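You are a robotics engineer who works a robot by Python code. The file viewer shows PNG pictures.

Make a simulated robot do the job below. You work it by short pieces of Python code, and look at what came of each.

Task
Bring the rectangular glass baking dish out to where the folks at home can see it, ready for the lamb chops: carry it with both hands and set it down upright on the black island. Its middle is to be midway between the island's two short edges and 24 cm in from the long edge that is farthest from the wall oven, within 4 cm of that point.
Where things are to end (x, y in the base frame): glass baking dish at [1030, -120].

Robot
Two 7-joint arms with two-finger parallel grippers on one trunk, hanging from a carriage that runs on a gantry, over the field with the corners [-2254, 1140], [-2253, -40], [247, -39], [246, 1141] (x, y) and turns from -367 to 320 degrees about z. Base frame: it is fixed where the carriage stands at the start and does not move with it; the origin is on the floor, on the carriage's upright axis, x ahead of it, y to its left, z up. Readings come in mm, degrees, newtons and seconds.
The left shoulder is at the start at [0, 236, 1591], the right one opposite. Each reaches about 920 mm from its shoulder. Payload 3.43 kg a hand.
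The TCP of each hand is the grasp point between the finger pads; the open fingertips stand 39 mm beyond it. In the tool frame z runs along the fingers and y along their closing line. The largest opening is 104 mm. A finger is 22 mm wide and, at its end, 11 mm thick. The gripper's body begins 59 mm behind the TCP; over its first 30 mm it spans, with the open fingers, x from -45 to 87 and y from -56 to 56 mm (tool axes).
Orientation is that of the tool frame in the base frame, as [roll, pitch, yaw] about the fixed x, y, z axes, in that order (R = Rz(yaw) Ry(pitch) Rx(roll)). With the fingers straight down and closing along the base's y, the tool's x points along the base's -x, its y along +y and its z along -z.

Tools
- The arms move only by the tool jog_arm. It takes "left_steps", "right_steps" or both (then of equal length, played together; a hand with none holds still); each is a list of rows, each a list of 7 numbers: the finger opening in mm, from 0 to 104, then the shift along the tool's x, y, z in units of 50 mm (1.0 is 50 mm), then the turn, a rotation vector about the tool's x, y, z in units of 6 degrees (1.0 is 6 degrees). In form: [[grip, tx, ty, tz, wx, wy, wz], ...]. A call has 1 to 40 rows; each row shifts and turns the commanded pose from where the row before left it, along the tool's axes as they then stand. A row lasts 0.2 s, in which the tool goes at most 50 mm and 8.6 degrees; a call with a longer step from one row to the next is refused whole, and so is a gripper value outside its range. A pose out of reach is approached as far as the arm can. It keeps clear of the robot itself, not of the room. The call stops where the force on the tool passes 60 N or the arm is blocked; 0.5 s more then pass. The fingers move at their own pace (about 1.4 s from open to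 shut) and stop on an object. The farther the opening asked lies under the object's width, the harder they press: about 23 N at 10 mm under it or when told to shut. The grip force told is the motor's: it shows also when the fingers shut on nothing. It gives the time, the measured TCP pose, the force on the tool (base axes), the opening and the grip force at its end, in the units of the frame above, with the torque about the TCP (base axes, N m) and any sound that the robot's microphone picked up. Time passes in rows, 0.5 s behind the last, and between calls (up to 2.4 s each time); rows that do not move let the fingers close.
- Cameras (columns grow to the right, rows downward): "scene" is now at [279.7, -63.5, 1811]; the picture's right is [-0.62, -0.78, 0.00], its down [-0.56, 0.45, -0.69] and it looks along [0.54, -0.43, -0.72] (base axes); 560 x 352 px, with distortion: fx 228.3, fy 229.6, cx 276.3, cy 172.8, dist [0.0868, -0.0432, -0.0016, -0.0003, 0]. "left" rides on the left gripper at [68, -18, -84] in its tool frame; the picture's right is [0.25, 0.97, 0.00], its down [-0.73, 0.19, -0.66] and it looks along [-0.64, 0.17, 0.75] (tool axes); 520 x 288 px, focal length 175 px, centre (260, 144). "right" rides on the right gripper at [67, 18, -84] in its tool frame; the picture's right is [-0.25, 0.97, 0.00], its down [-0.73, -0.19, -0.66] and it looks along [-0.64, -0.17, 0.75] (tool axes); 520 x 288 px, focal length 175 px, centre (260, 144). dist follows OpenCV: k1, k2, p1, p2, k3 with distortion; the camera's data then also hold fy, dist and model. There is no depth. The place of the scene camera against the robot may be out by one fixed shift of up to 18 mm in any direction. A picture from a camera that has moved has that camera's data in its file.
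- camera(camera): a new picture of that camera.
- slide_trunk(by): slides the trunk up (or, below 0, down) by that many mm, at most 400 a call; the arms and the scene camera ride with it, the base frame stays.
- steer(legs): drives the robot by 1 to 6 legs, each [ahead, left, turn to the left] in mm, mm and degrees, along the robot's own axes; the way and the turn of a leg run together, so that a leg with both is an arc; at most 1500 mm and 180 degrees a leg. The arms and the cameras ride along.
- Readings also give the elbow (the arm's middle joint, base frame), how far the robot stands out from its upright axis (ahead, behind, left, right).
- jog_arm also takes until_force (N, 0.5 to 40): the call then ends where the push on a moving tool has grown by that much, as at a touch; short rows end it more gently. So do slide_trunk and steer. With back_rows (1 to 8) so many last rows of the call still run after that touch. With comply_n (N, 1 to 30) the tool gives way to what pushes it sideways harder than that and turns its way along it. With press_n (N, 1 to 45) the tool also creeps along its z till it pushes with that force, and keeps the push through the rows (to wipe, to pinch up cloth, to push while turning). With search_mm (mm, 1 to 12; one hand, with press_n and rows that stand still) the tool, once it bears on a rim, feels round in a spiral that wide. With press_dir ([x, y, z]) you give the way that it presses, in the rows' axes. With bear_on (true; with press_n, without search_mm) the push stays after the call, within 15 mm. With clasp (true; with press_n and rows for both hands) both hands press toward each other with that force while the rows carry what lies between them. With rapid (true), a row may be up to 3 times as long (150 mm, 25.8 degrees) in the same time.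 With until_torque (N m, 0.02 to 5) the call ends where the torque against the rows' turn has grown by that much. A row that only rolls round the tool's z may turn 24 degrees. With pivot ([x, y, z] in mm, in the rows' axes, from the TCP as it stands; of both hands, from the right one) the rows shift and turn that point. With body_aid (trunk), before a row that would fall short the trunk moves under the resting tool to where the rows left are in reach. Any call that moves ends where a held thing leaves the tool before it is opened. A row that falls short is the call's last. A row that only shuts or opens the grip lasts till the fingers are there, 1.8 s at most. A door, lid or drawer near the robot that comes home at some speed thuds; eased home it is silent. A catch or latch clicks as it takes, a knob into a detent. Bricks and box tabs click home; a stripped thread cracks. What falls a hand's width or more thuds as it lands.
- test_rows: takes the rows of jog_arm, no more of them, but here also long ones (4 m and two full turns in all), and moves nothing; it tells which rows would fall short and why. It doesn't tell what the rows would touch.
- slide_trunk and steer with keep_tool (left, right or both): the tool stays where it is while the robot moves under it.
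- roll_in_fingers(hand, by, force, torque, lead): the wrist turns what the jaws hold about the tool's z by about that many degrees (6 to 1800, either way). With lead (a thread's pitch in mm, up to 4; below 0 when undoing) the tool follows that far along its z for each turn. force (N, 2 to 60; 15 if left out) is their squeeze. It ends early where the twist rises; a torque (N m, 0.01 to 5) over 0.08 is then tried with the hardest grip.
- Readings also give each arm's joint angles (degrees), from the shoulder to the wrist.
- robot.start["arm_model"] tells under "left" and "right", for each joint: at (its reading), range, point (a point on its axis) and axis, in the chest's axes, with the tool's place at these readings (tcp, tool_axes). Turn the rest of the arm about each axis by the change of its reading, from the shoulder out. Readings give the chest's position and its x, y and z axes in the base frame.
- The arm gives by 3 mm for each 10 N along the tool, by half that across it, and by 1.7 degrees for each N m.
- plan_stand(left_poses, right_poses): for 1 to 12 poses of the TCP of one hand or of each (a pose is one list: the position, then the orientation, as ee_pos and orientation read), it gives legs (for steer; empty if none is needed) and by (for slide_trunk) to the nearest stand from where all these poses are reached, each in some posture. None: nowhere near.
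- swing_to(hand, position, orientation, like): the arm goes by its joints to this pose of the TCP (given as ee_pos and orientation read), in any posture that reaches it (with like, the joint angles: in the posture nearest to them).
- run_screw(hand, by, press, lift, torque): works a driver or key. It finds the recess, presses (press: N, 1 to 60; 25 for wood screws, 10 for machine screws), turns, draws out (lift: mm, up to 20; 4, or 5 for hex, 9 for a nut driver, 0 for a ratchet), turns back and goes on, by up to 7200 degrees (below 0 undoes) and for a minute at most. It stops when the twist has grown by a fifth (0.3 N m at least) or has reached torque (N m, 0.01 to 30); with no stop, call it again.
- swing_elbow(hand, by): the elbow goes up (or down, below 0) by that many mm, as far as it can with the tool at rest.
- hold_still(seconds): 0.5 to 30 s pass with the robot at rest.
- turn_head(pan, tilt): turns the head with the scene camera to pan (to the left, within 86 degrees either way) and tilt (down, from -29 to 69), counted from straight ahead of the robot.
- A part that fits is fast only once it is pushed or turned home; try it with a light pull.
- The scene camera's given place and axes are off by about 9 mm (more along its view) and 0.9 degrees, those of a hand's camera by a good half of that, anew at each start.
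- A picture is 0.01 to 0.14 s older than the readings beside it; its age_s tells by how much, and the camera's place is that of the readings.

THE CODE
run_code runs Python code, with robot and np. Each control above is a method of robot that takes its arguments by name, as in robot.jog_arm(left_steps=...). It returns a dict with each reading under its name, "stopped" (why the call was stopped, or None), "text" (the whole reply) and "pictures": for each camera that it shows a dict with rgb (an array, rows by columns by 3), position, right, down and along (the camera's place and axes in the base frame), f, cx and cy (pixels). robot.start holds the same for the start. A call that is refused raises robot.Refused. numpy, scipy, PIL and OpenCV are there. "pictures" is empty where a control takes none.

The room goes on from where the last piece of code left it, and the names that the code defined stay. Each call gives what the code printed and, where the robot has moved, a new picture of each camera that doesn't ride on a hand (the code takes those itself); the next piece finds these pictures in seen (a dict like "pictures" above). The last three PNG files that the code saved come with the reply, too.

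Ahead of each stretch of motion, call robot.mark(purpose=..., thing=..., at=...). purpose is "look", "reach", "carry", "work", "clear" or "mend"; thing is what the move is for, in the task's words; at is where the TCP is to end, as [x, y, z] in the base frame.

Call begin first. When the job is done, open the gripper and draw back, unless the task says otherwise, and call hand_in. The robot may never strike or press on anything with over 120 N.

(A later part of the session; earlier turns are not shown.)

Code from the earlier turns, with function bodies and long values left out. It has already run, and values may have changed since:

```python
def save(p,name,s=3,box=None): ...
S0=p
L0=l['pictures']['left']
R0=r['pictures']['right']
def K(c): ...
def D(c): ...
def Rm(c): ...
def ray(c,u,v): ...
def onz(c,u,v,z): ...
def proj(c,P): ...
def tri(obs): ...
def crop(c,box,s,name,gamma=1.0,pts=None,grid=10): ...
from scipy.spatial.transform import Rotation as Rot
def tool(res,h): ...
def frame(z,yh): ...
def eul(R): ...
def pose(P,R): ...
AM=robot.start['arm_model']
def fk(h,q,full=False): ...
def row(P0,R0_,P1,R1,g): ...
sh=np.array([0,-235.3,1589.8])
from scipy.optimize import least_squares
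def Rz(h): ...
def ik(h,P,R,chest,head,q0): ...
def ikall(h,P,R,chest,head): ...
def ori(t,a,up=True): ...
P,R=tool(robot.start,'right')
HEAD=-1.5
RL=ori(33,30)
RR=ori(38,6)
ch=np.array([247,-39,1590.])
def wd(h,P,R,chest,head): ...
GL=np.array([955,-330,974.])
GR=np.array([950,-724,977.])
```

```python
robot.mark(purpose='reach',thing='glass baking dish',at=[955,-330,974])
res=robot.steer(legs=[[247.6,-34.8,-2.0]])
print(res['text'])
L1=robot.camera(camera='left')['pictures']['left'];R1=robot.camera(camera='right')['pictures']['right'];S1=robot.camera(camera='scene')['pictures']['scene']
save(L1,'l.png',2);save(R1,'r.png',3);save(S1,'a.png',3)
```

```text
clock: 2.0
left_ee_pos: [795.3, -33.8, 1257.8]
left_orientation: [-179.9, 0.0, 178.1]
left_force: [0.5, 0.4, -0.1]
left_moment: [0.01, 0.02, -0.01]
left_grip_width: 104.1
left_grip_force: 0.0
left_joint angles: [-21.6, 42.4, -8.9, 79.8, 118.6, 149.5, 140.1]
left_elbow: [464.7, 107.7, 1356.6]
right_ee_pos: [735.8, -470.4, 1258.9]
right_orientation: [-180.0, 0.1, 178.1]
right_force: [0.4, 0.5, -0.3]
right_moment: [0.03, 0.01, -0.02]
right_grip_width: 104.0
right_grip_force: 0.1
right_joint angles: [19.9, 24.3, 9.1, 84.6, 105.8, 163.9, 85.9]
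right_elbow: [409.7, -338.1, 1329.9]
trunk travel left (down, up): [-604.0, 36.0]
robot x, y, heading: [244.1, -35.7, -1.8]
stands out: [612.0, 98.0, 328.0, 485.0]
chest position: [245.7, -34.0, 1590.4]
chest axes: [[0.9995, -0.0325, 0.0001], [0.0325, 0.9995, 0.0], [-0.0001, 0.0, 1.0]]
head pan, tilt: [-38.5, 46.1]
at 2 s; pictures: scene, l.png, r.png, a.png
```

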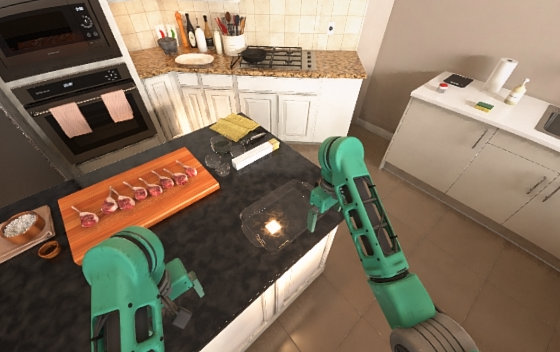

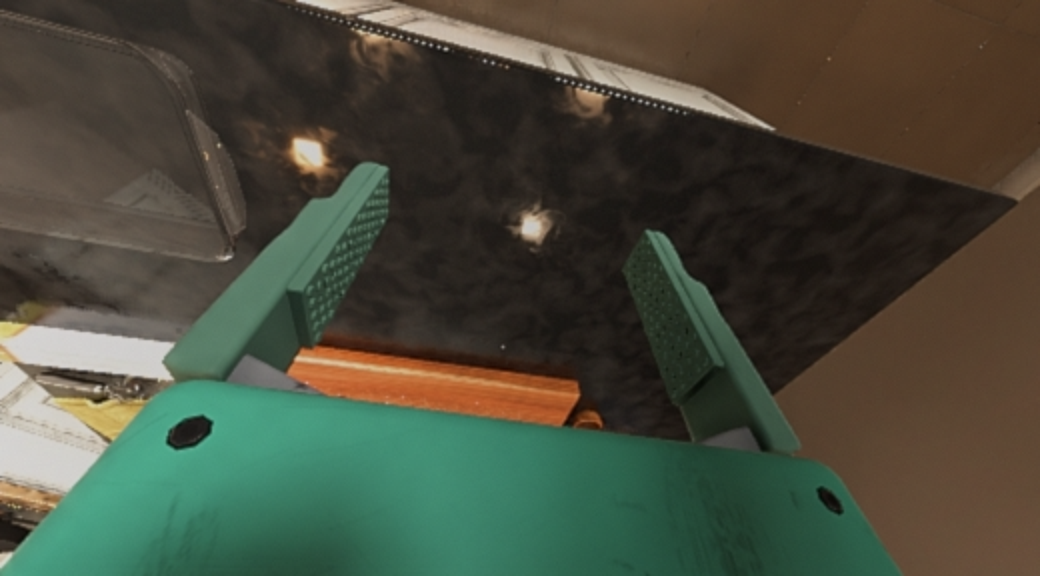

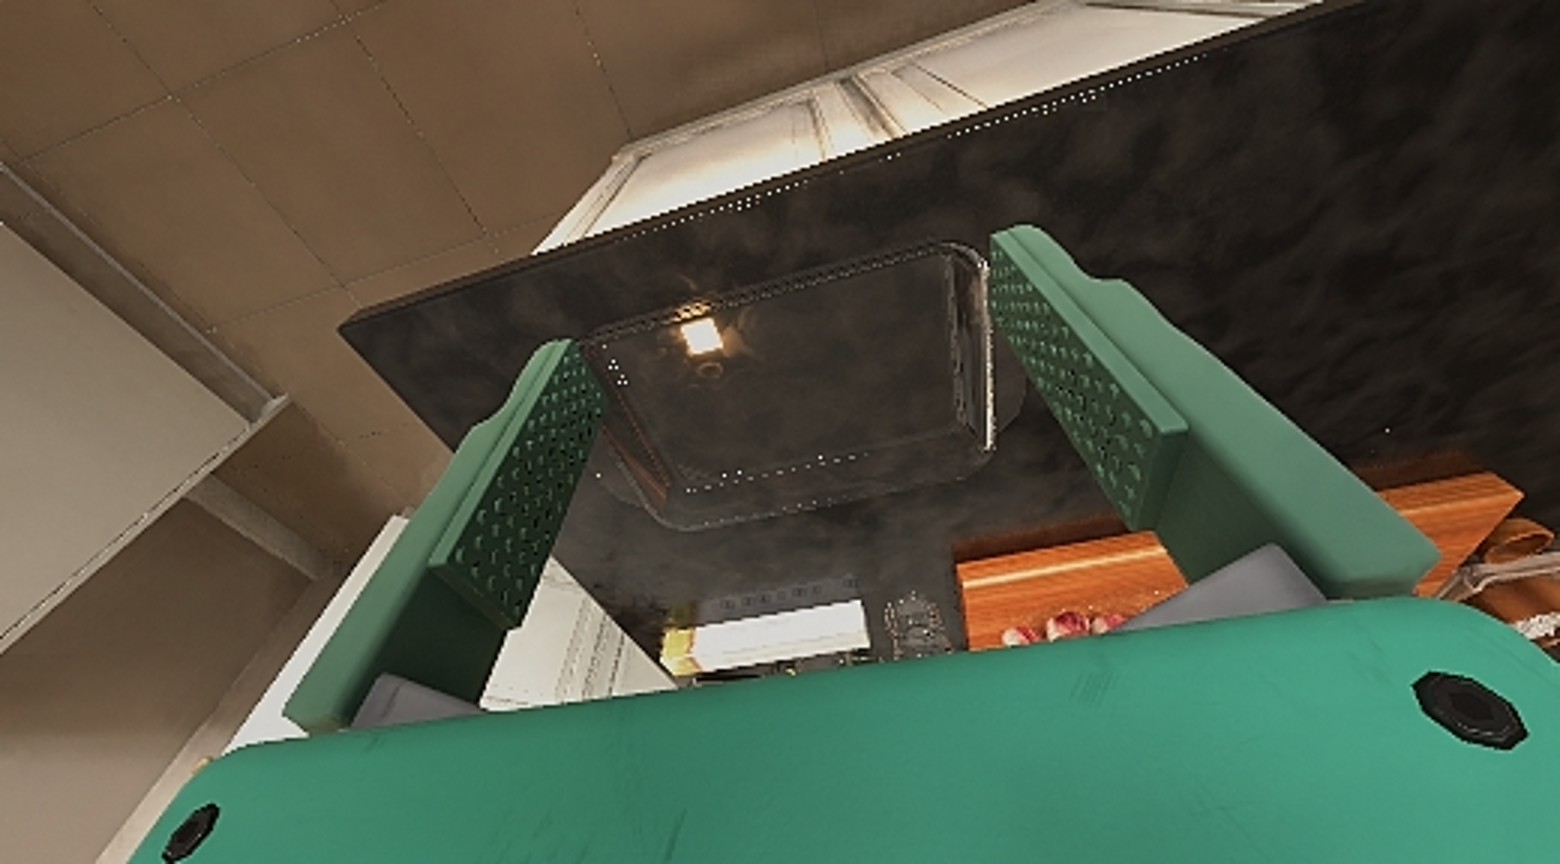

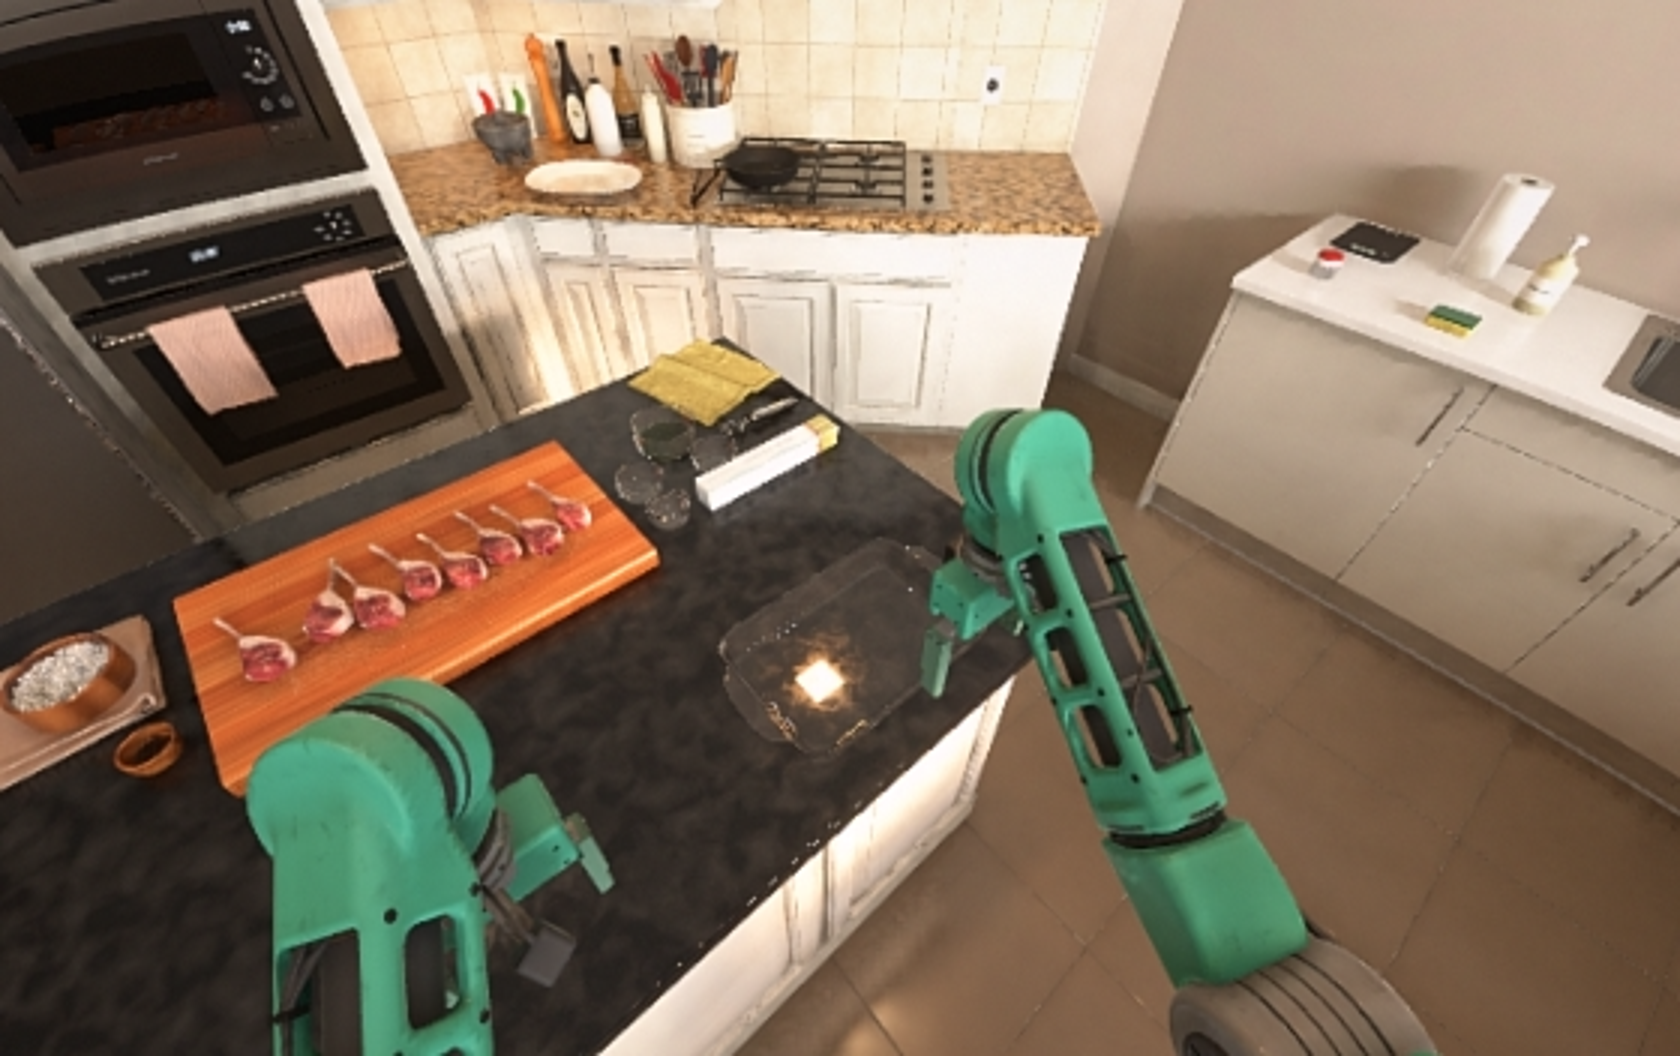

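```python
crop(R1,(185,70,350,185),8,'r.png',0.55)
crop(L1,(0,0,140,140),8,'l.png',0.6)
for c,uv in ((R1,(250,67)),(R1,(360,32)),(R0,(233,148)),(R0,(304,134)),(L1,(210,20)),(L1,(320,50.5)),(L0,(200,118))):
    print([onz(c,*uv,z)[:2] for z in (910,920,930)])
```

```text
[array([ 792.7, -511.5]), array([ 789.8, -510.1]), array([ 787. , -508.7])]
[array([ 791.6, -267.7]), array([ 788.7, -272. ]), array([ 785.9, -276.2])]
[array([ 796.2, -588. ]), array([ 787.9, -583.6]), array([ 779.6, -579.3])]
[array([ 796.4, -352.7]), array([ 788.1, -353.8]), array([ 779.7, -354.9])]
[array([ 793.5, -138. ]), array([ 792. , -135.9]), array([ 790.5, -133.8])]
[array([796.2, 104.3]), array([794.7, 100.7]), array([793.1,  97.2])]
[array([795.9, -96.1]), array([788.7, -93.9]), array([781.5, -91.6])]
at 2 s; pictures: r.png, l.png
```

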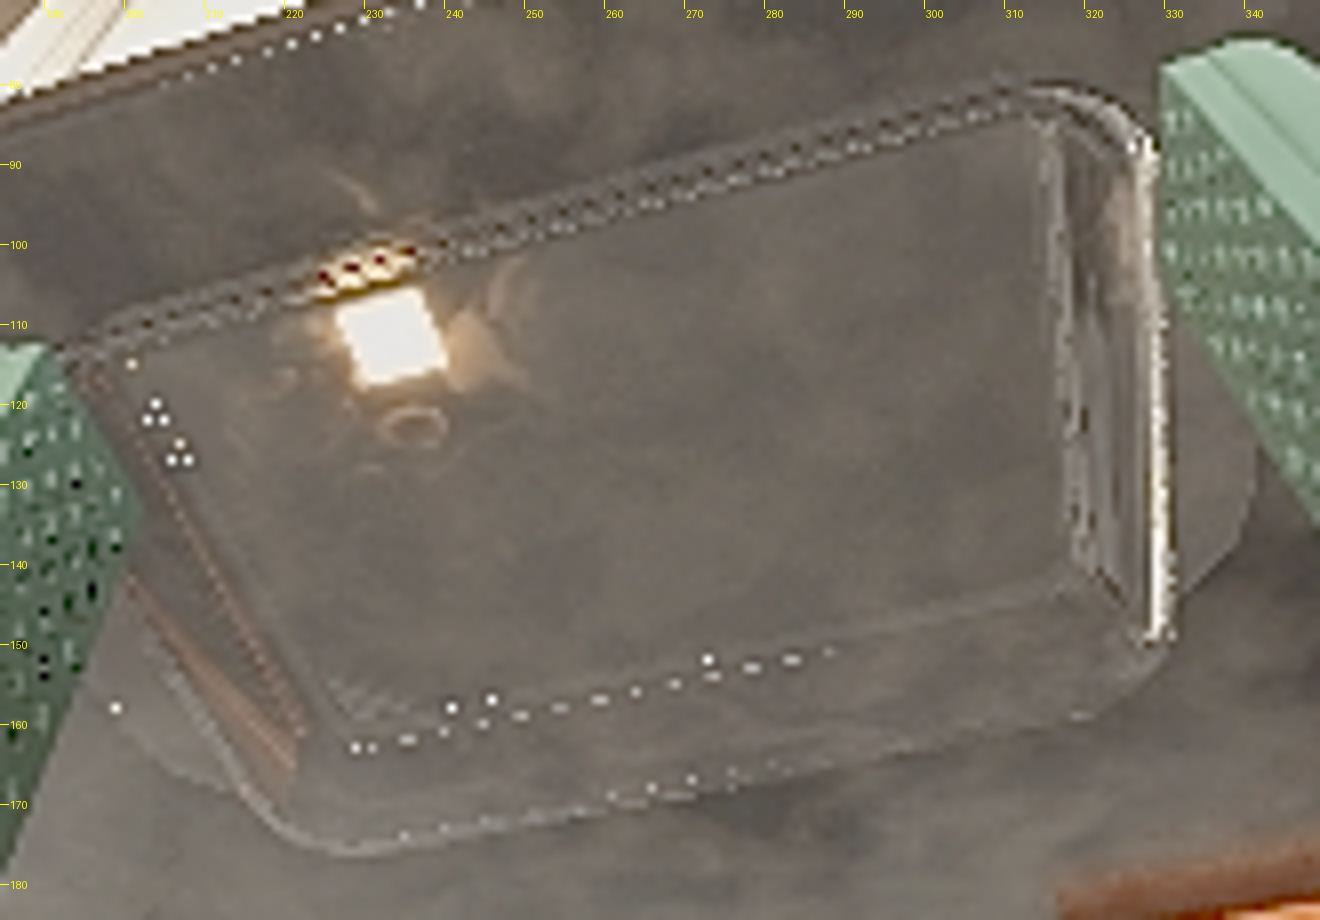

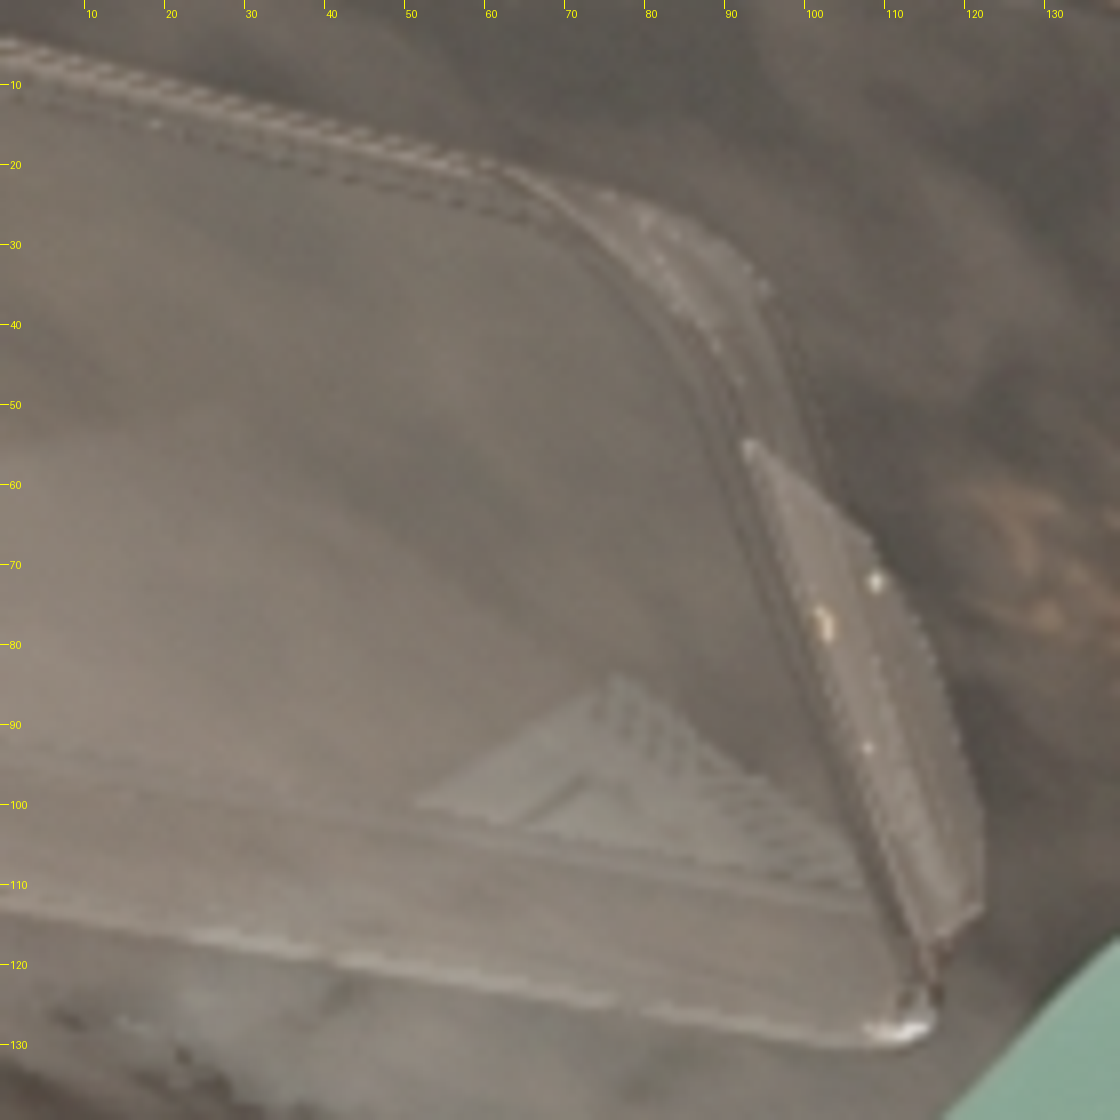

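```python
def adj(c,e):
    c=dict(c);R=Rm(c);c['position']=np.array(c['position'])+R.T@e[:3]
    R2=(R.T@Rot.from_rotvec(e[3:],degrees=True).as_matrix()).T;c['right'],c['down'],c['along']=R2;return c
def sdf(P,cx,cy,yaw,a,b,r):
    q=np.abs((Rz(-yaw)@(np.array(P)-[cx,cy,0]))[:2])-[a-r,b-r]
    return np.linalg.norm(np.maximum(q,0))+min(q.max(),0)-r
rim=[('R',R0,[(240,211.3),(270,207.4),(300,203.3),(313,182),(313.5,194),(216,197.5),(231,212.3),(310,201)]),
     ('R',R1,[(240,174),(270,168.5),(300,163),(228,176.5),(218,173.5),(210,164),(205,156),(330.8,135),(330.3,112),(329.5,95),(328,153.5),(322,158.5),(325,83.5),(318,80.3),(230,101.5),(290,85.5)]),
     ('L',L1,[(10,115),(50,122),(90,128.7),(110,130),(117,123),(10,6.8),(50,17.5),(80,31.5),(90,44),(102,77),(108,93)]),
     ('L',L0,[(10,165),(75,176)]),
     ('S',S0,[(230,173),(250,162.3),(270,151.6),(275,150.3),(224.5,178),(303,172.5)])]
# handle roots: (cam, pic, uv, sign x, sign y)
roots=[('R',R0,(314,193.5),1,1),('R',R0,(312,168.5),-1,1),('R',R0,(225,209),1,-1),('R',R0,(207.5,186),-1,-1),('R',R1,(331,144.5),1,1),('R',R1,(213,168.5),1,-1),('L',L1,(93.5,54.5),-1,1),('L',L1,(116.5,117),1,1),
 ('S',S0,(226.5,183),1,1),('S',S0,(243,201.5),-1,1),('S',S0,(281,153.5),1,-1),('S',S0,(299.5,168.5),-1,-1)]
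tips=[('R',R0,(321.3,181)),('R',R0,(210,199)),('R',R1,(341.7,126)),('L',L1,(118.5,89)),('S',S0,(229,195.5)),('S',S0,(293,158))]
edge=[('R',R1,(221,74.8)),('R',R1,(360,32)),('R',R0,(233,148)),('R',R0,(304,134)),('L',L1,(210,20)),('L',L1,(320,50.5)),('L',L0,(200,118)),('L',L0,(300,139)),('S',S0,(248,227)),('S',S0,(80,342)),('S',S1,(250,300))]
def resid(x):
    cx,cy,yaw,a,b,r,zr,hw,hl,ze,xe=x[:11];E=dict(R=x[11:17],L=x[17:23],S=x[23:29]);o=[]
    def w(c,P): return 1/max(0.8,np.linalg.norm(P-c['position'])/c['f']*0.6)
    for k,c,pts in rim:
        c=adj(c,E[k])
        for uv in pts: P=onz(c,*uv,zr);o.append(sdf(P,cx,cy,yaw,a,b,r)*w(c,P))
    for k,c,uv,sx,sy in roots:
        o+=list((proj(adj(c,E[k]),Rz(yaw)@[sx*hw,sy*b,0]+[cx,cy,zr-1])[0]-uv)/0.9)
    for k,c,uv in tips:
        c=adj(c,E[k]);P=onz(c,*uv,zr-1);o.append((abs((Rz(-yaw)@(P-[cx,cy,0]))[1])-b-hl)*w(c,P))
    for k,c,uv in edge:
        c=adj(c,E[k]);P=onz(c,*uv,ze);o.append((P[0]-xe)*w(c,P))
    for k,s in (('R',.55),('L',.55),('S',1.3)): o+=list(E[k][:3]/(6*s))+list(E[k][3:]/(.6*s))
    return np.array(o)
x0=np.r_[965,-530,0,125,183,35,970,73,28,918,790,np.zeros(18)]
sol=least_squares(resid,x0,loss='soft_l1');X=sol.x
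print(X[:11]);print(np.sqrt(np.diag(np.linalg.inv(sol.jac.T@sol.jac)))[:11]);print(X[11:].reshape(3,6));print(sol.fun)
```

```text
[ 958.5 -527.3   -0.6  124.5  179.    41.1  971.7   74.2   27.3  913.7  788.7]
[3.7 4.  0.3 1.1 1.6 2.5 5.3 1.3 1.2 4.6 3.7]
[[ 2.2 -0.5  2.4  0.4  0.1  0.2]
 [-0.8 -1.2 -3.8  0.3 -0.  -0. ]
 [-1.6 -4.5 -1.2  0.7  0.2  0.6]]
[-0.4 -0.1 -0.4  0.7 -0.2 -0.2  1.7  0.2 -1.2 -0.5  0.1  0.3  0.2  0.7 -0.2 -0.2  0.1 -0.3 -0.9  0.7 -0.4 -0.5  0.9  0.2  0.4  0.9  1.  -1.2 -0.8 -0.1 -0.9
  0.5  0.7  0.4  0.8 -1.9  0.8 -0.9 -0.   0.8  0.9 -0.6  0.3 -0.4  0.7 -0.9 -0.3 -2.1 -2.4 -0.6 -0.8  0.1 -0.2  0.7 -0.2  0.7  0.  -0.2  0.6 -0.5  0.1 -0.7
  0.3  0.8 -0.1  0.  -1.   1.  -0.2  0.1 -0.4  0.5 -1.  -1.1  0.6 -0.4  0.4 -0.5  1.2 -0.  -0.3  1.3  0.2 -0.8  0.7 -0.1  0.7  1.2  0.2  0.6 -0.3 -0.4 -1.2
  0.9 -0.1 -0.1 -0.2 -0.6 -0.2  0.9  0.3  0.8]
at 2 s; pictures: none, as the robot has not moved
```

```python
HEAD=-1.86;ch=np.array(res['chest position'])
RL=ori(32,30);RR=ori(38,5)
GL=np.array([960,-337,969.])-15*RL[:,2];GR=np.array([952,-717,969.])-8*RR[:,2]
print(GL,GR,wd('left',GL,RL,ch-[0,0,480],HEAD),wd('right',GR,RR,ch-[0,0,480],HEAD))
PL=GL-70*RL[:,2]+[0,0,20];PR=GR-70*RR[:,2]+[0,0,15]
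Q={}
for h,Pt,Rt,seed in (('left',PL+[0,0,480],RL,[0,60,-5,60,10,-60,-110]),('right',PR+[0,0,480],RR,[0,60,-5,60,45,-70,150])):
    q0=np.array(res[h+'_joint angles']);q1,e=ik(h,Pt,Rt,ch,HEAD,seed);Q[h]=q1
    pts=np.array([Rz(HEAD)@fk(h,q0+(q1-q0)*s)[0]+ch for s in np.linspace(0,1,11)])
    u=(pts[-1]-pts[0]);u/=np.linalg.norm(u);dv=np.linalg.norm(np.cross(pts-pts[0],u),axis=1)
    print(h,Pt,q1,round(e,2),dv.max());print(pts)
```

```text
[ 949.  -330.6  976.9] [ 945.7 -716.5  973.9] 696.2919916154423 690.9628325819825
left [ 897.6 -301.  1514. ] [ -38.4   62.1   -5.    65.1   12.   -76.7 -101.4] 0.0 268.8634211646903
[[ 794.8  -33.3 1257. ]
 [ 868.6   18.6 1297.7]
 [ 929.3   43.7 1382. ]
 [ 965.9   29.  1488. ]
 [ 975.2  -26.6 1588.2]
 [ 962.6 -112.  1658.1]
 [ 938.8 -207.1 1683.7]
 [ 915.6 -288.6 1664.9]
 [ 901.2 -336.5 1615.2]
 [ 897.2 -340.2 1557.1]
 [ 897.6 -301.  1514. ]]
right [ 890.8 -711.6 1512. ] [ 39.6  65.5  -5.   61.4  56.4 -92.9 168.6] 0.0 135.5259903141888
[[ 736.6 -468.8 1258. ]
 [ 732.6 -586.6 1293.8]
 [ 736.4 -684.2 1369. ]
 [ 753.  -747.3 1466.7]
 [ 785.1 -771.4 1564.7]
 [ 830.7 -762.4 1640.8]
 [ 882.  -734.1 1679.3]
 [ 926.4 -703.5 1674.7]
 [ 949.6 -685.2 1633.5]
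 [ 939.5 -687.8 1571.9]
 [ 890.8 -711.6 1512. ]]
at 2 s; pictures: none, as the robot has not moved
```

```python
PL=GL-65*RL[:,2]+[0,0,25];PR=GR-60*RR[:,2]+[0,0,20]
def brief(r):
    print('stopped',r['stopped'],'clock',r.get('clock'))
    for h in ('left','right'): print(h,r[h+'_ee_pos'],r[h+'_orientation'],'F',r[h+'_force'],'M',r[h+'_moment'],'g',r[h+'_grip_width'],r[h+'_grip_force'],'q',r[h+'_joint angles'])
    print('chest',r['chest position'],r['robot x, y, heading'])
robot.mark(purpose='reach',thing='glass baking dish',at=[float(v) for v in GR])
res=robot.swing_to(hand='right',position=[float(v) for v in PR+[0,0,460]],orientation=[float(v) for v in eul(RR)],like=[float(v) for v in Q['right']]);brief(res)
robot.mark(purpose='reach',thing='glass baking dish',at=[float(v) for v in GL])
try:
    res=robot.swing_to(hand='left',position=[float(v) for v in PL+[0,0,460]],orientation=[float(v) for v in eul(RL)],like=[float(v) for v in Q['left']]);brief(res)
except robot.Refused as e: print('refused',e)
```

```text
stopped None clock 8.2
left [795.8, -33.9, 1257.8] [-179.9, 0.0, 178.1] F [-1.0, -0.2, 0.6] M [-0.04, 0.0, -0.03] g 104.1 0.2 q [-21.6, 41.7, -7.4, 79.0, 118.6, 149.5, 140.2]
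right [899.0, -712.4, 1489.2] [169.6, -51.3, 8.1] F [-0.2, -0.2, -0.8] M [0.02, 0.04, -0.02] g 104.0 0.0 q [39.0, 61.5, 1.4, 56.0, 54.8, -89.0, 166.0]
chest [246.0, -36.2, 1590.2] [245.3, -35.4, -1.8]
stopped None clock 13.9
left [902.2, -302.5, 1496.5] [130.7, -35.2, 33.7] F [0.1, 0.1, -0.1] M [0.0, -0.01, 0.02] g 104.1 0.1 q [-38.2, 59.2, -0.8, 61.6, 11.0, -74.1, -102.3]
right [899.4, -712.4, 1489.5] [169.6, -51.3, 8.1] F [0.3, 0.5, 0.1] M [0.0, -0.01, 0.01] g 104.0 0.1 q [39.0, 61.6, 1.4, 55.9, 54.8, -89.0, 165.9]
chest [246.0, -36.3, 1590.2] [245.3, -35.4, -1.8]
at 14 s; pictures: scene
```

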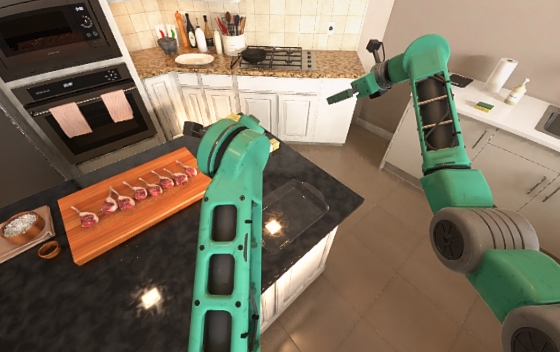

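```python
def pics(): return [robot.camera(camera=c)['pictures'][c] for c in ('left','right','scene')]
L2,R2,S2=pics()
res=robot.slide_trunk(by=-400);brief(res)
L3,R3,S3=pics()
def model_pts(X):
    cx,cy,yaw,a,b,r,zr,hw,hl=X[:9];P=[]
    for k,(sx,sy) in enumerate(((1,1),(-1,1),(-1,-1),(1,-1))):
        for t in np.radians(np.linspace(0,90,6)+90*k): P.append([sx*(a-r)+r*np.cos(t),sy*(b-r)+r*np.sin(t),0])
    for s in (1,-1):
        for t in np.linspace(-1,1,12): P+= [[s*a,t*(b-r),0],[t*(a-r),s*b,0]]
        P+=[[0,s*(b+hl),0],[hw,s*(b+2),0],[-hw,s*(b+2),0]]
    return np.array(P)@Rz(yaw).T+[cx,cy,zr]
M=model_pts(X)
crop(L3,(0,0,520,288),3,'l.png',.6,[('red',proj(adj(L3,X[17:23]),M))],20)
crop(R3,(0,0,520,288),3,'r.png',.6,[('red',proj(adj(R3,X[11:17]),M))],20)
crop(S3,(0,0,560,352),3,'a.png',.7,[('red',proj(adj(S3,X[23:29]),M))],20)
```

```text
stopped None clock 19.1
left [902.5, -303.9, 1097.1] [130.6, -35.1, 34.0] F [0.8, 0.1, 0.6] M [0.0, 0.0, -0.01] g 104.1 0.1 q [-38.2, 61.0, -4.4, 63.7, 11.1, -74.3, -102.1]
right [899.6, -712.9, 1091.0] [169.6, -51.4, 8.1] F [0.1, -0.8, -0.2] M [0.04, -0.02, 0.01] g 104.0 0.0 q [39.0, 63.6, -3.1, 58.7, 54.8, -89.3, 166.2]
chest [246.5, -35.5, 1190.6] [245.3, -35.4, -1.8]
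at 19 s; pictures: scene, l.png, r.png, a.png
```

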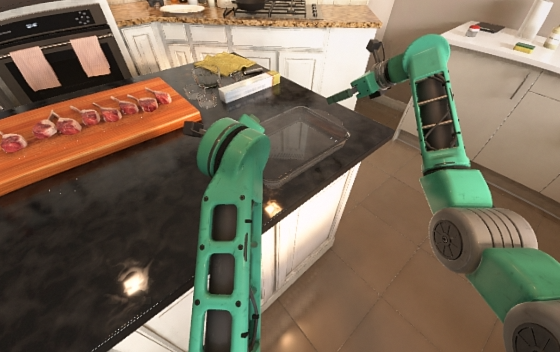

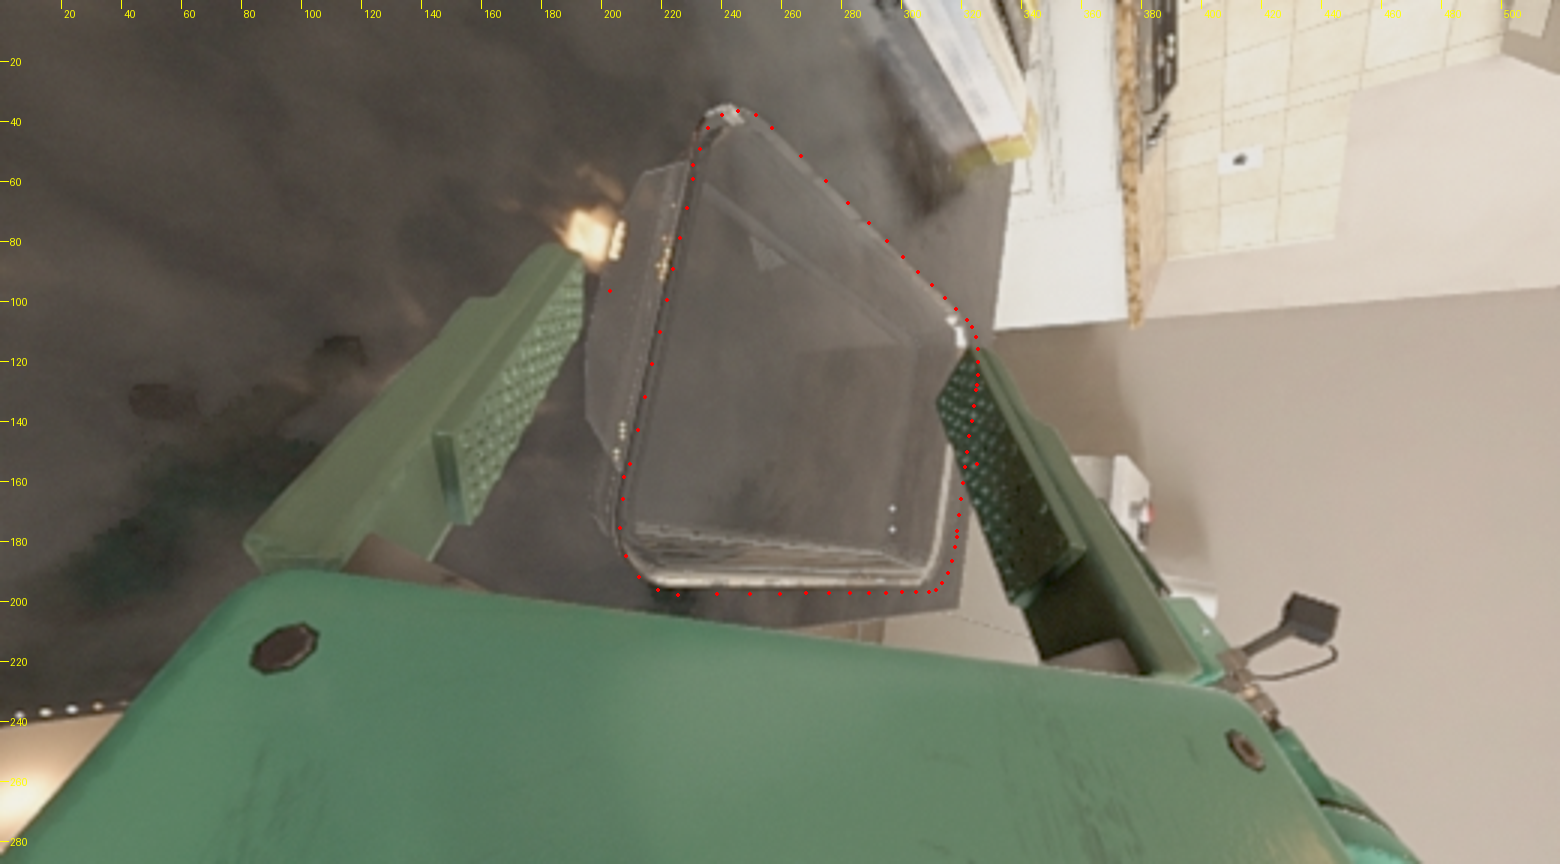

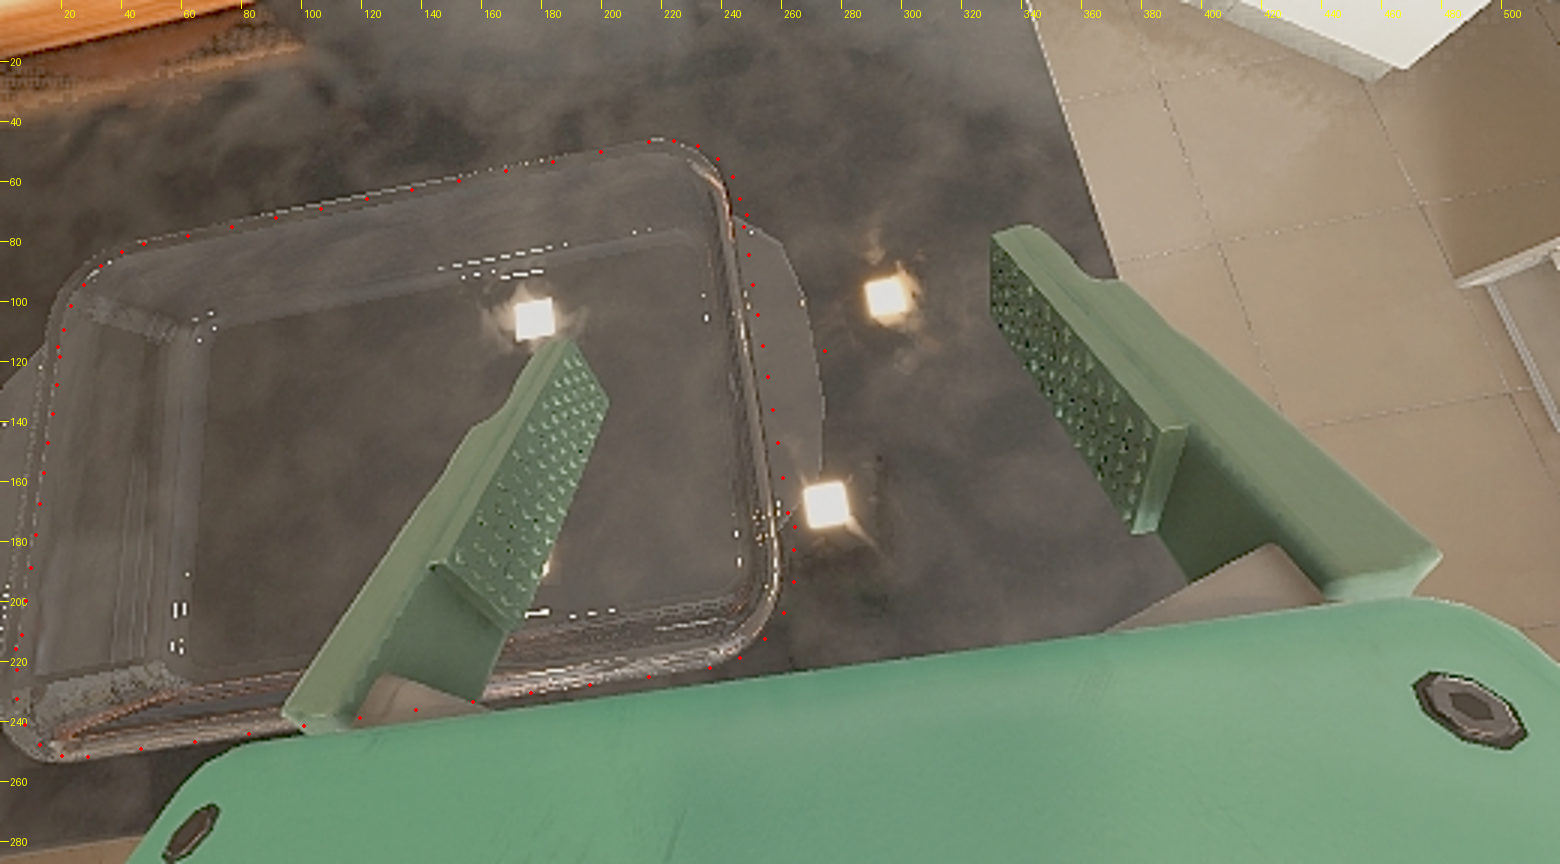

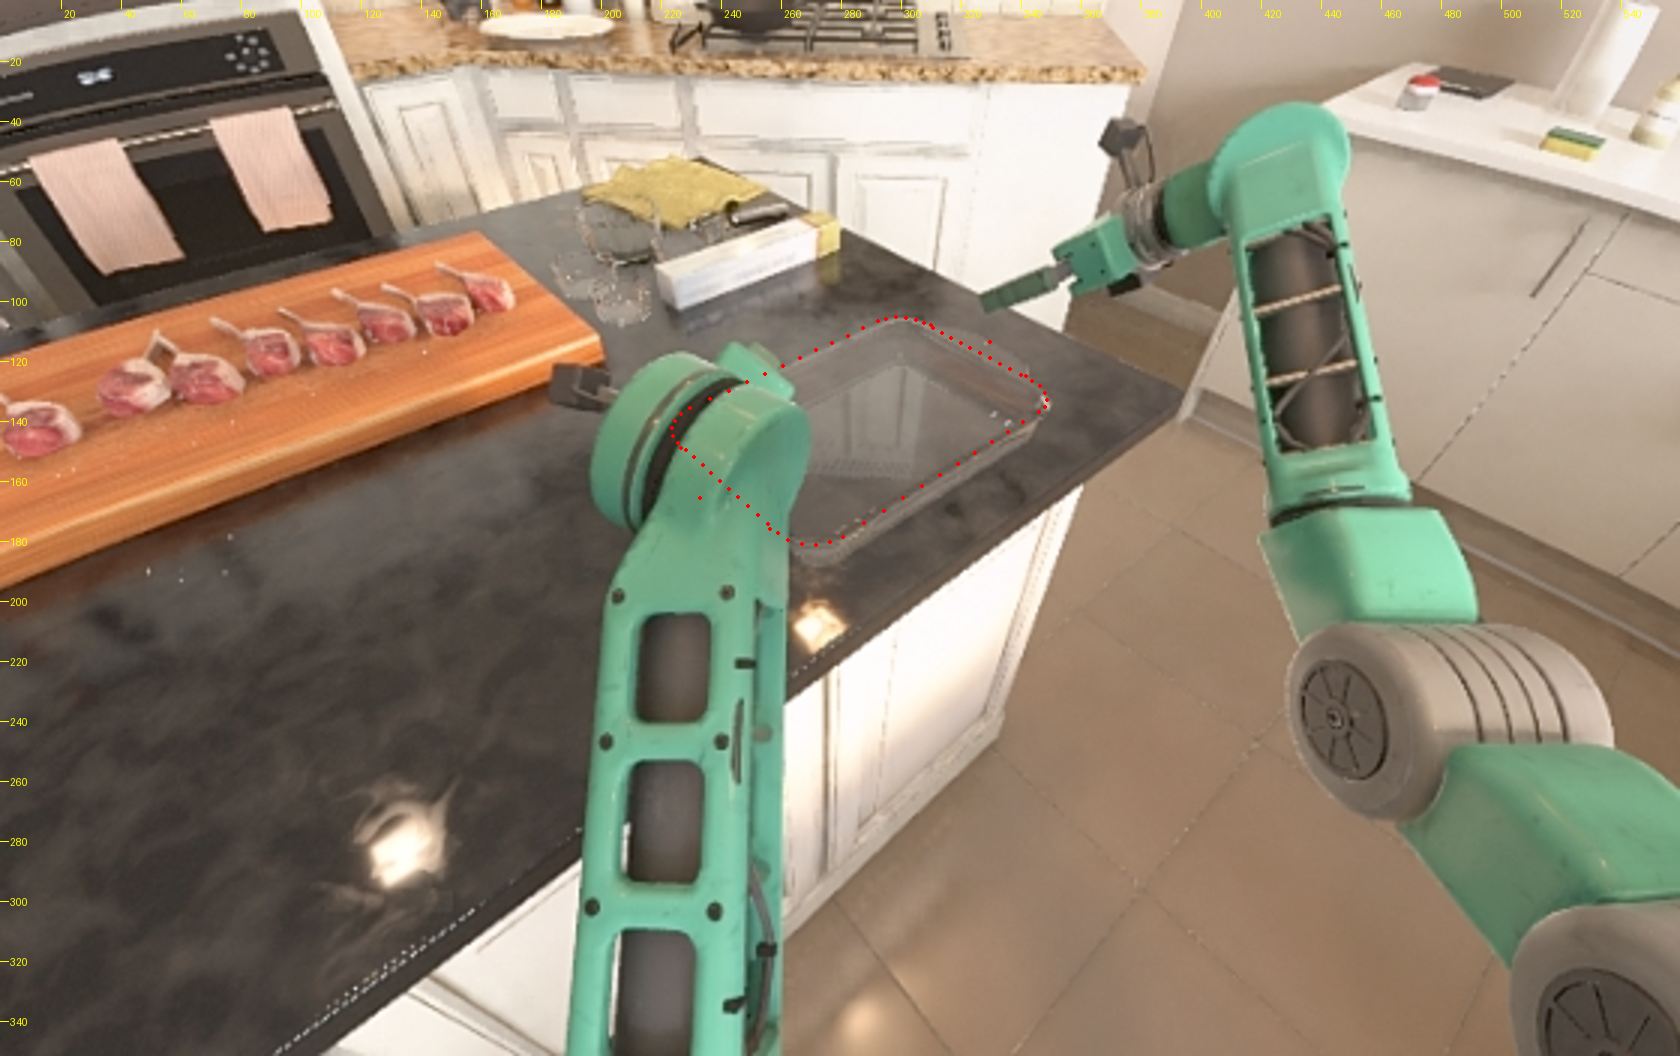

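```python
rim+=[('R',R3,[(99.5,68.5),(199.5,48.8),(219.5,45.8),(236.8,52.5),(252.8,126),(259.8,193),(251,213.5),(199.5,226.5),(66,247.5),(17.8,254),(14.8,111),(22.8,91.8),(46,79.8)]),
      ('L',L3,[(242,33.8),(266,50.8),(299.5,84),(232.8,194.8),(299.5,194.2),(316.8,156),(314,176),(204,176)]),
      ('S',S3,[(300,104.5),(270,116),(349.5,133)])]
roots+=[('R',R3,(243.8,71.2),1,-1),('R',R3,(258.5,174.5),-1,-1),('R',R3,(14.2,115.5),1,1),('L',L3,(229.5,52.8),1,1),('L',L3,(204.5,155.5),-1,1)]
tips+=[('R',R3,(271.8,119.5)),('L',L3,(197.5,96))]
edge+=[('L',L3,(23.5,236)),('S',S3,(140,314))]
res3=res
# mirrored pad corners on the two fingers: (+y finger uv, -y finger uv)
pads=dict(R=[((330,77.5),(190,112.5)),((386.5,142),(148,188)),((377,177),(171,208.5))],L=[((324,115),(194,83)),((356,185),(151,143.5)),((336,201),(156.5,173.5))])
def resid2(x):
    o=list(resid(x[:29]));E=dict(R=x[11:17],L=x[17:23]);F=x[29:35].reshape(3,2)
    for k,c,h in (('R',R3,'right'),('L',L3,'left')):
        P,R=tool(res3,h);c=adj(c,E[k])
        for f,uv in zip(F,pads[k]):
            for s,u in zip((1,-1),uv): o+=list((proj(c,P+R@[f[0],s*52,f[1]])[0]-u)/1.5)
    return np.array(o)
sol=least_squares(resid2,np.r_[X[:29],11,35,11,-35,-11,-35],loss='soft_l1');X=sol.x
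print(X[:11]);print(np.sqrt(np.diag(np.linalg.inv(sol.jac.T@sol.jac)))[:11]);print(X[11:29].reshape(3,6),X[29:]);print(sol.fun)
M=model_pts(X)
crop(L3,(170,20,350,220),6,'l.png',.6,[('red',proj(adj(L3,X[17:23]),M))],20)
crop(R3,(0,30,300,260),5,'r.png',.6,[('red',proj(adj(R3,X[11:17]),M))],20)
crop(R2,(130,60,330,220),6,'a.png',.6,[('red',proj(adj(R2,X[11:17]),M))],20)
```

```text
[ 959.9 -523.    -0.7  125.3  178.1   41.4  972.5   74.3   27.7  917.5  788. ]
[0.8 0.5 0.2 0.5 0.5 1.7 1.6 0.6 0.7 2.1 1. ]
[[-1.7  0.2  1.3  0.4  0.8  0.5]
 [ 0.7 -0.4 -9.8 -0.1  0.6 -0. ]
 [-4.1  0.3  2.5  0.9  0.1  0.6]] [ 13.8  33.8  13.4 -33.4  -6.9 -33.7]
[-1.3 -0.2  0.3  1.   0.2 -0.1  0.8  1.2 -2.1 -1.   0.  -0.4  0.4  1.4  0.7 -0.1 -0.2 -0.9 -0.5  0.9 -0.7 -0.6  1.1  0.4  0.7  1.2  1.3 -0.6 -0.2 -0.5 -1.1
  0.5  0.7  0.6  1.1 -1.4  1.8 -1.4 -0.4  0.6  0.8 -0.6 -0.1 -0.2 -0.3 -0.3  0.8  1.2 -1.5  1.  -0.8  0.  -0.  -0.1  0.1 -1.  -0.2  1.4  1.8  0.6 -0.5 -1.1
 -1.3 -1.5  0.3  0.2  0.9 -0.8  0.3 -0.9 -0.6 -1.9 -2.  -0.1 -0.4 -0.1 -0.4  1.4  0.1  0.7  0.2 -0.8  0.3 -0.4 -0.2 -0.7  0.1  0.9 -0.1  0.2 -0.9 -0.3  0.1
  1.3  0.1  1.1 -1.  -2.3 -0.2  0.1 -0.6  1.2 -0.5  0.  -0.4  0.6 -1.3 -0.2  0.3 -0.8  0.6 -1.2  0.3 -0.6  0.2  0.4 -0.   1.5 -0.1  0.   0.1  0.1 -0.5  0.1
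  0.4  1.3  2.5  1.5  0.2 -0.1 -3.  -0.2  1.8 -0.1 -0.5  0.   0.3  1.1  0.1  0.8 -0.1 -0.1 -0.9  0.  -0.2  0.7 -0.6 -0.4  0.1 -0.4  0.4  0.5 -0.9 -0.3 -0.2
  0.3  0.3 -2.8  0.4  1.   0.4 -0.3  0.2  0.3]
at 19 s; pictures: l.png, r.png, a.png
```

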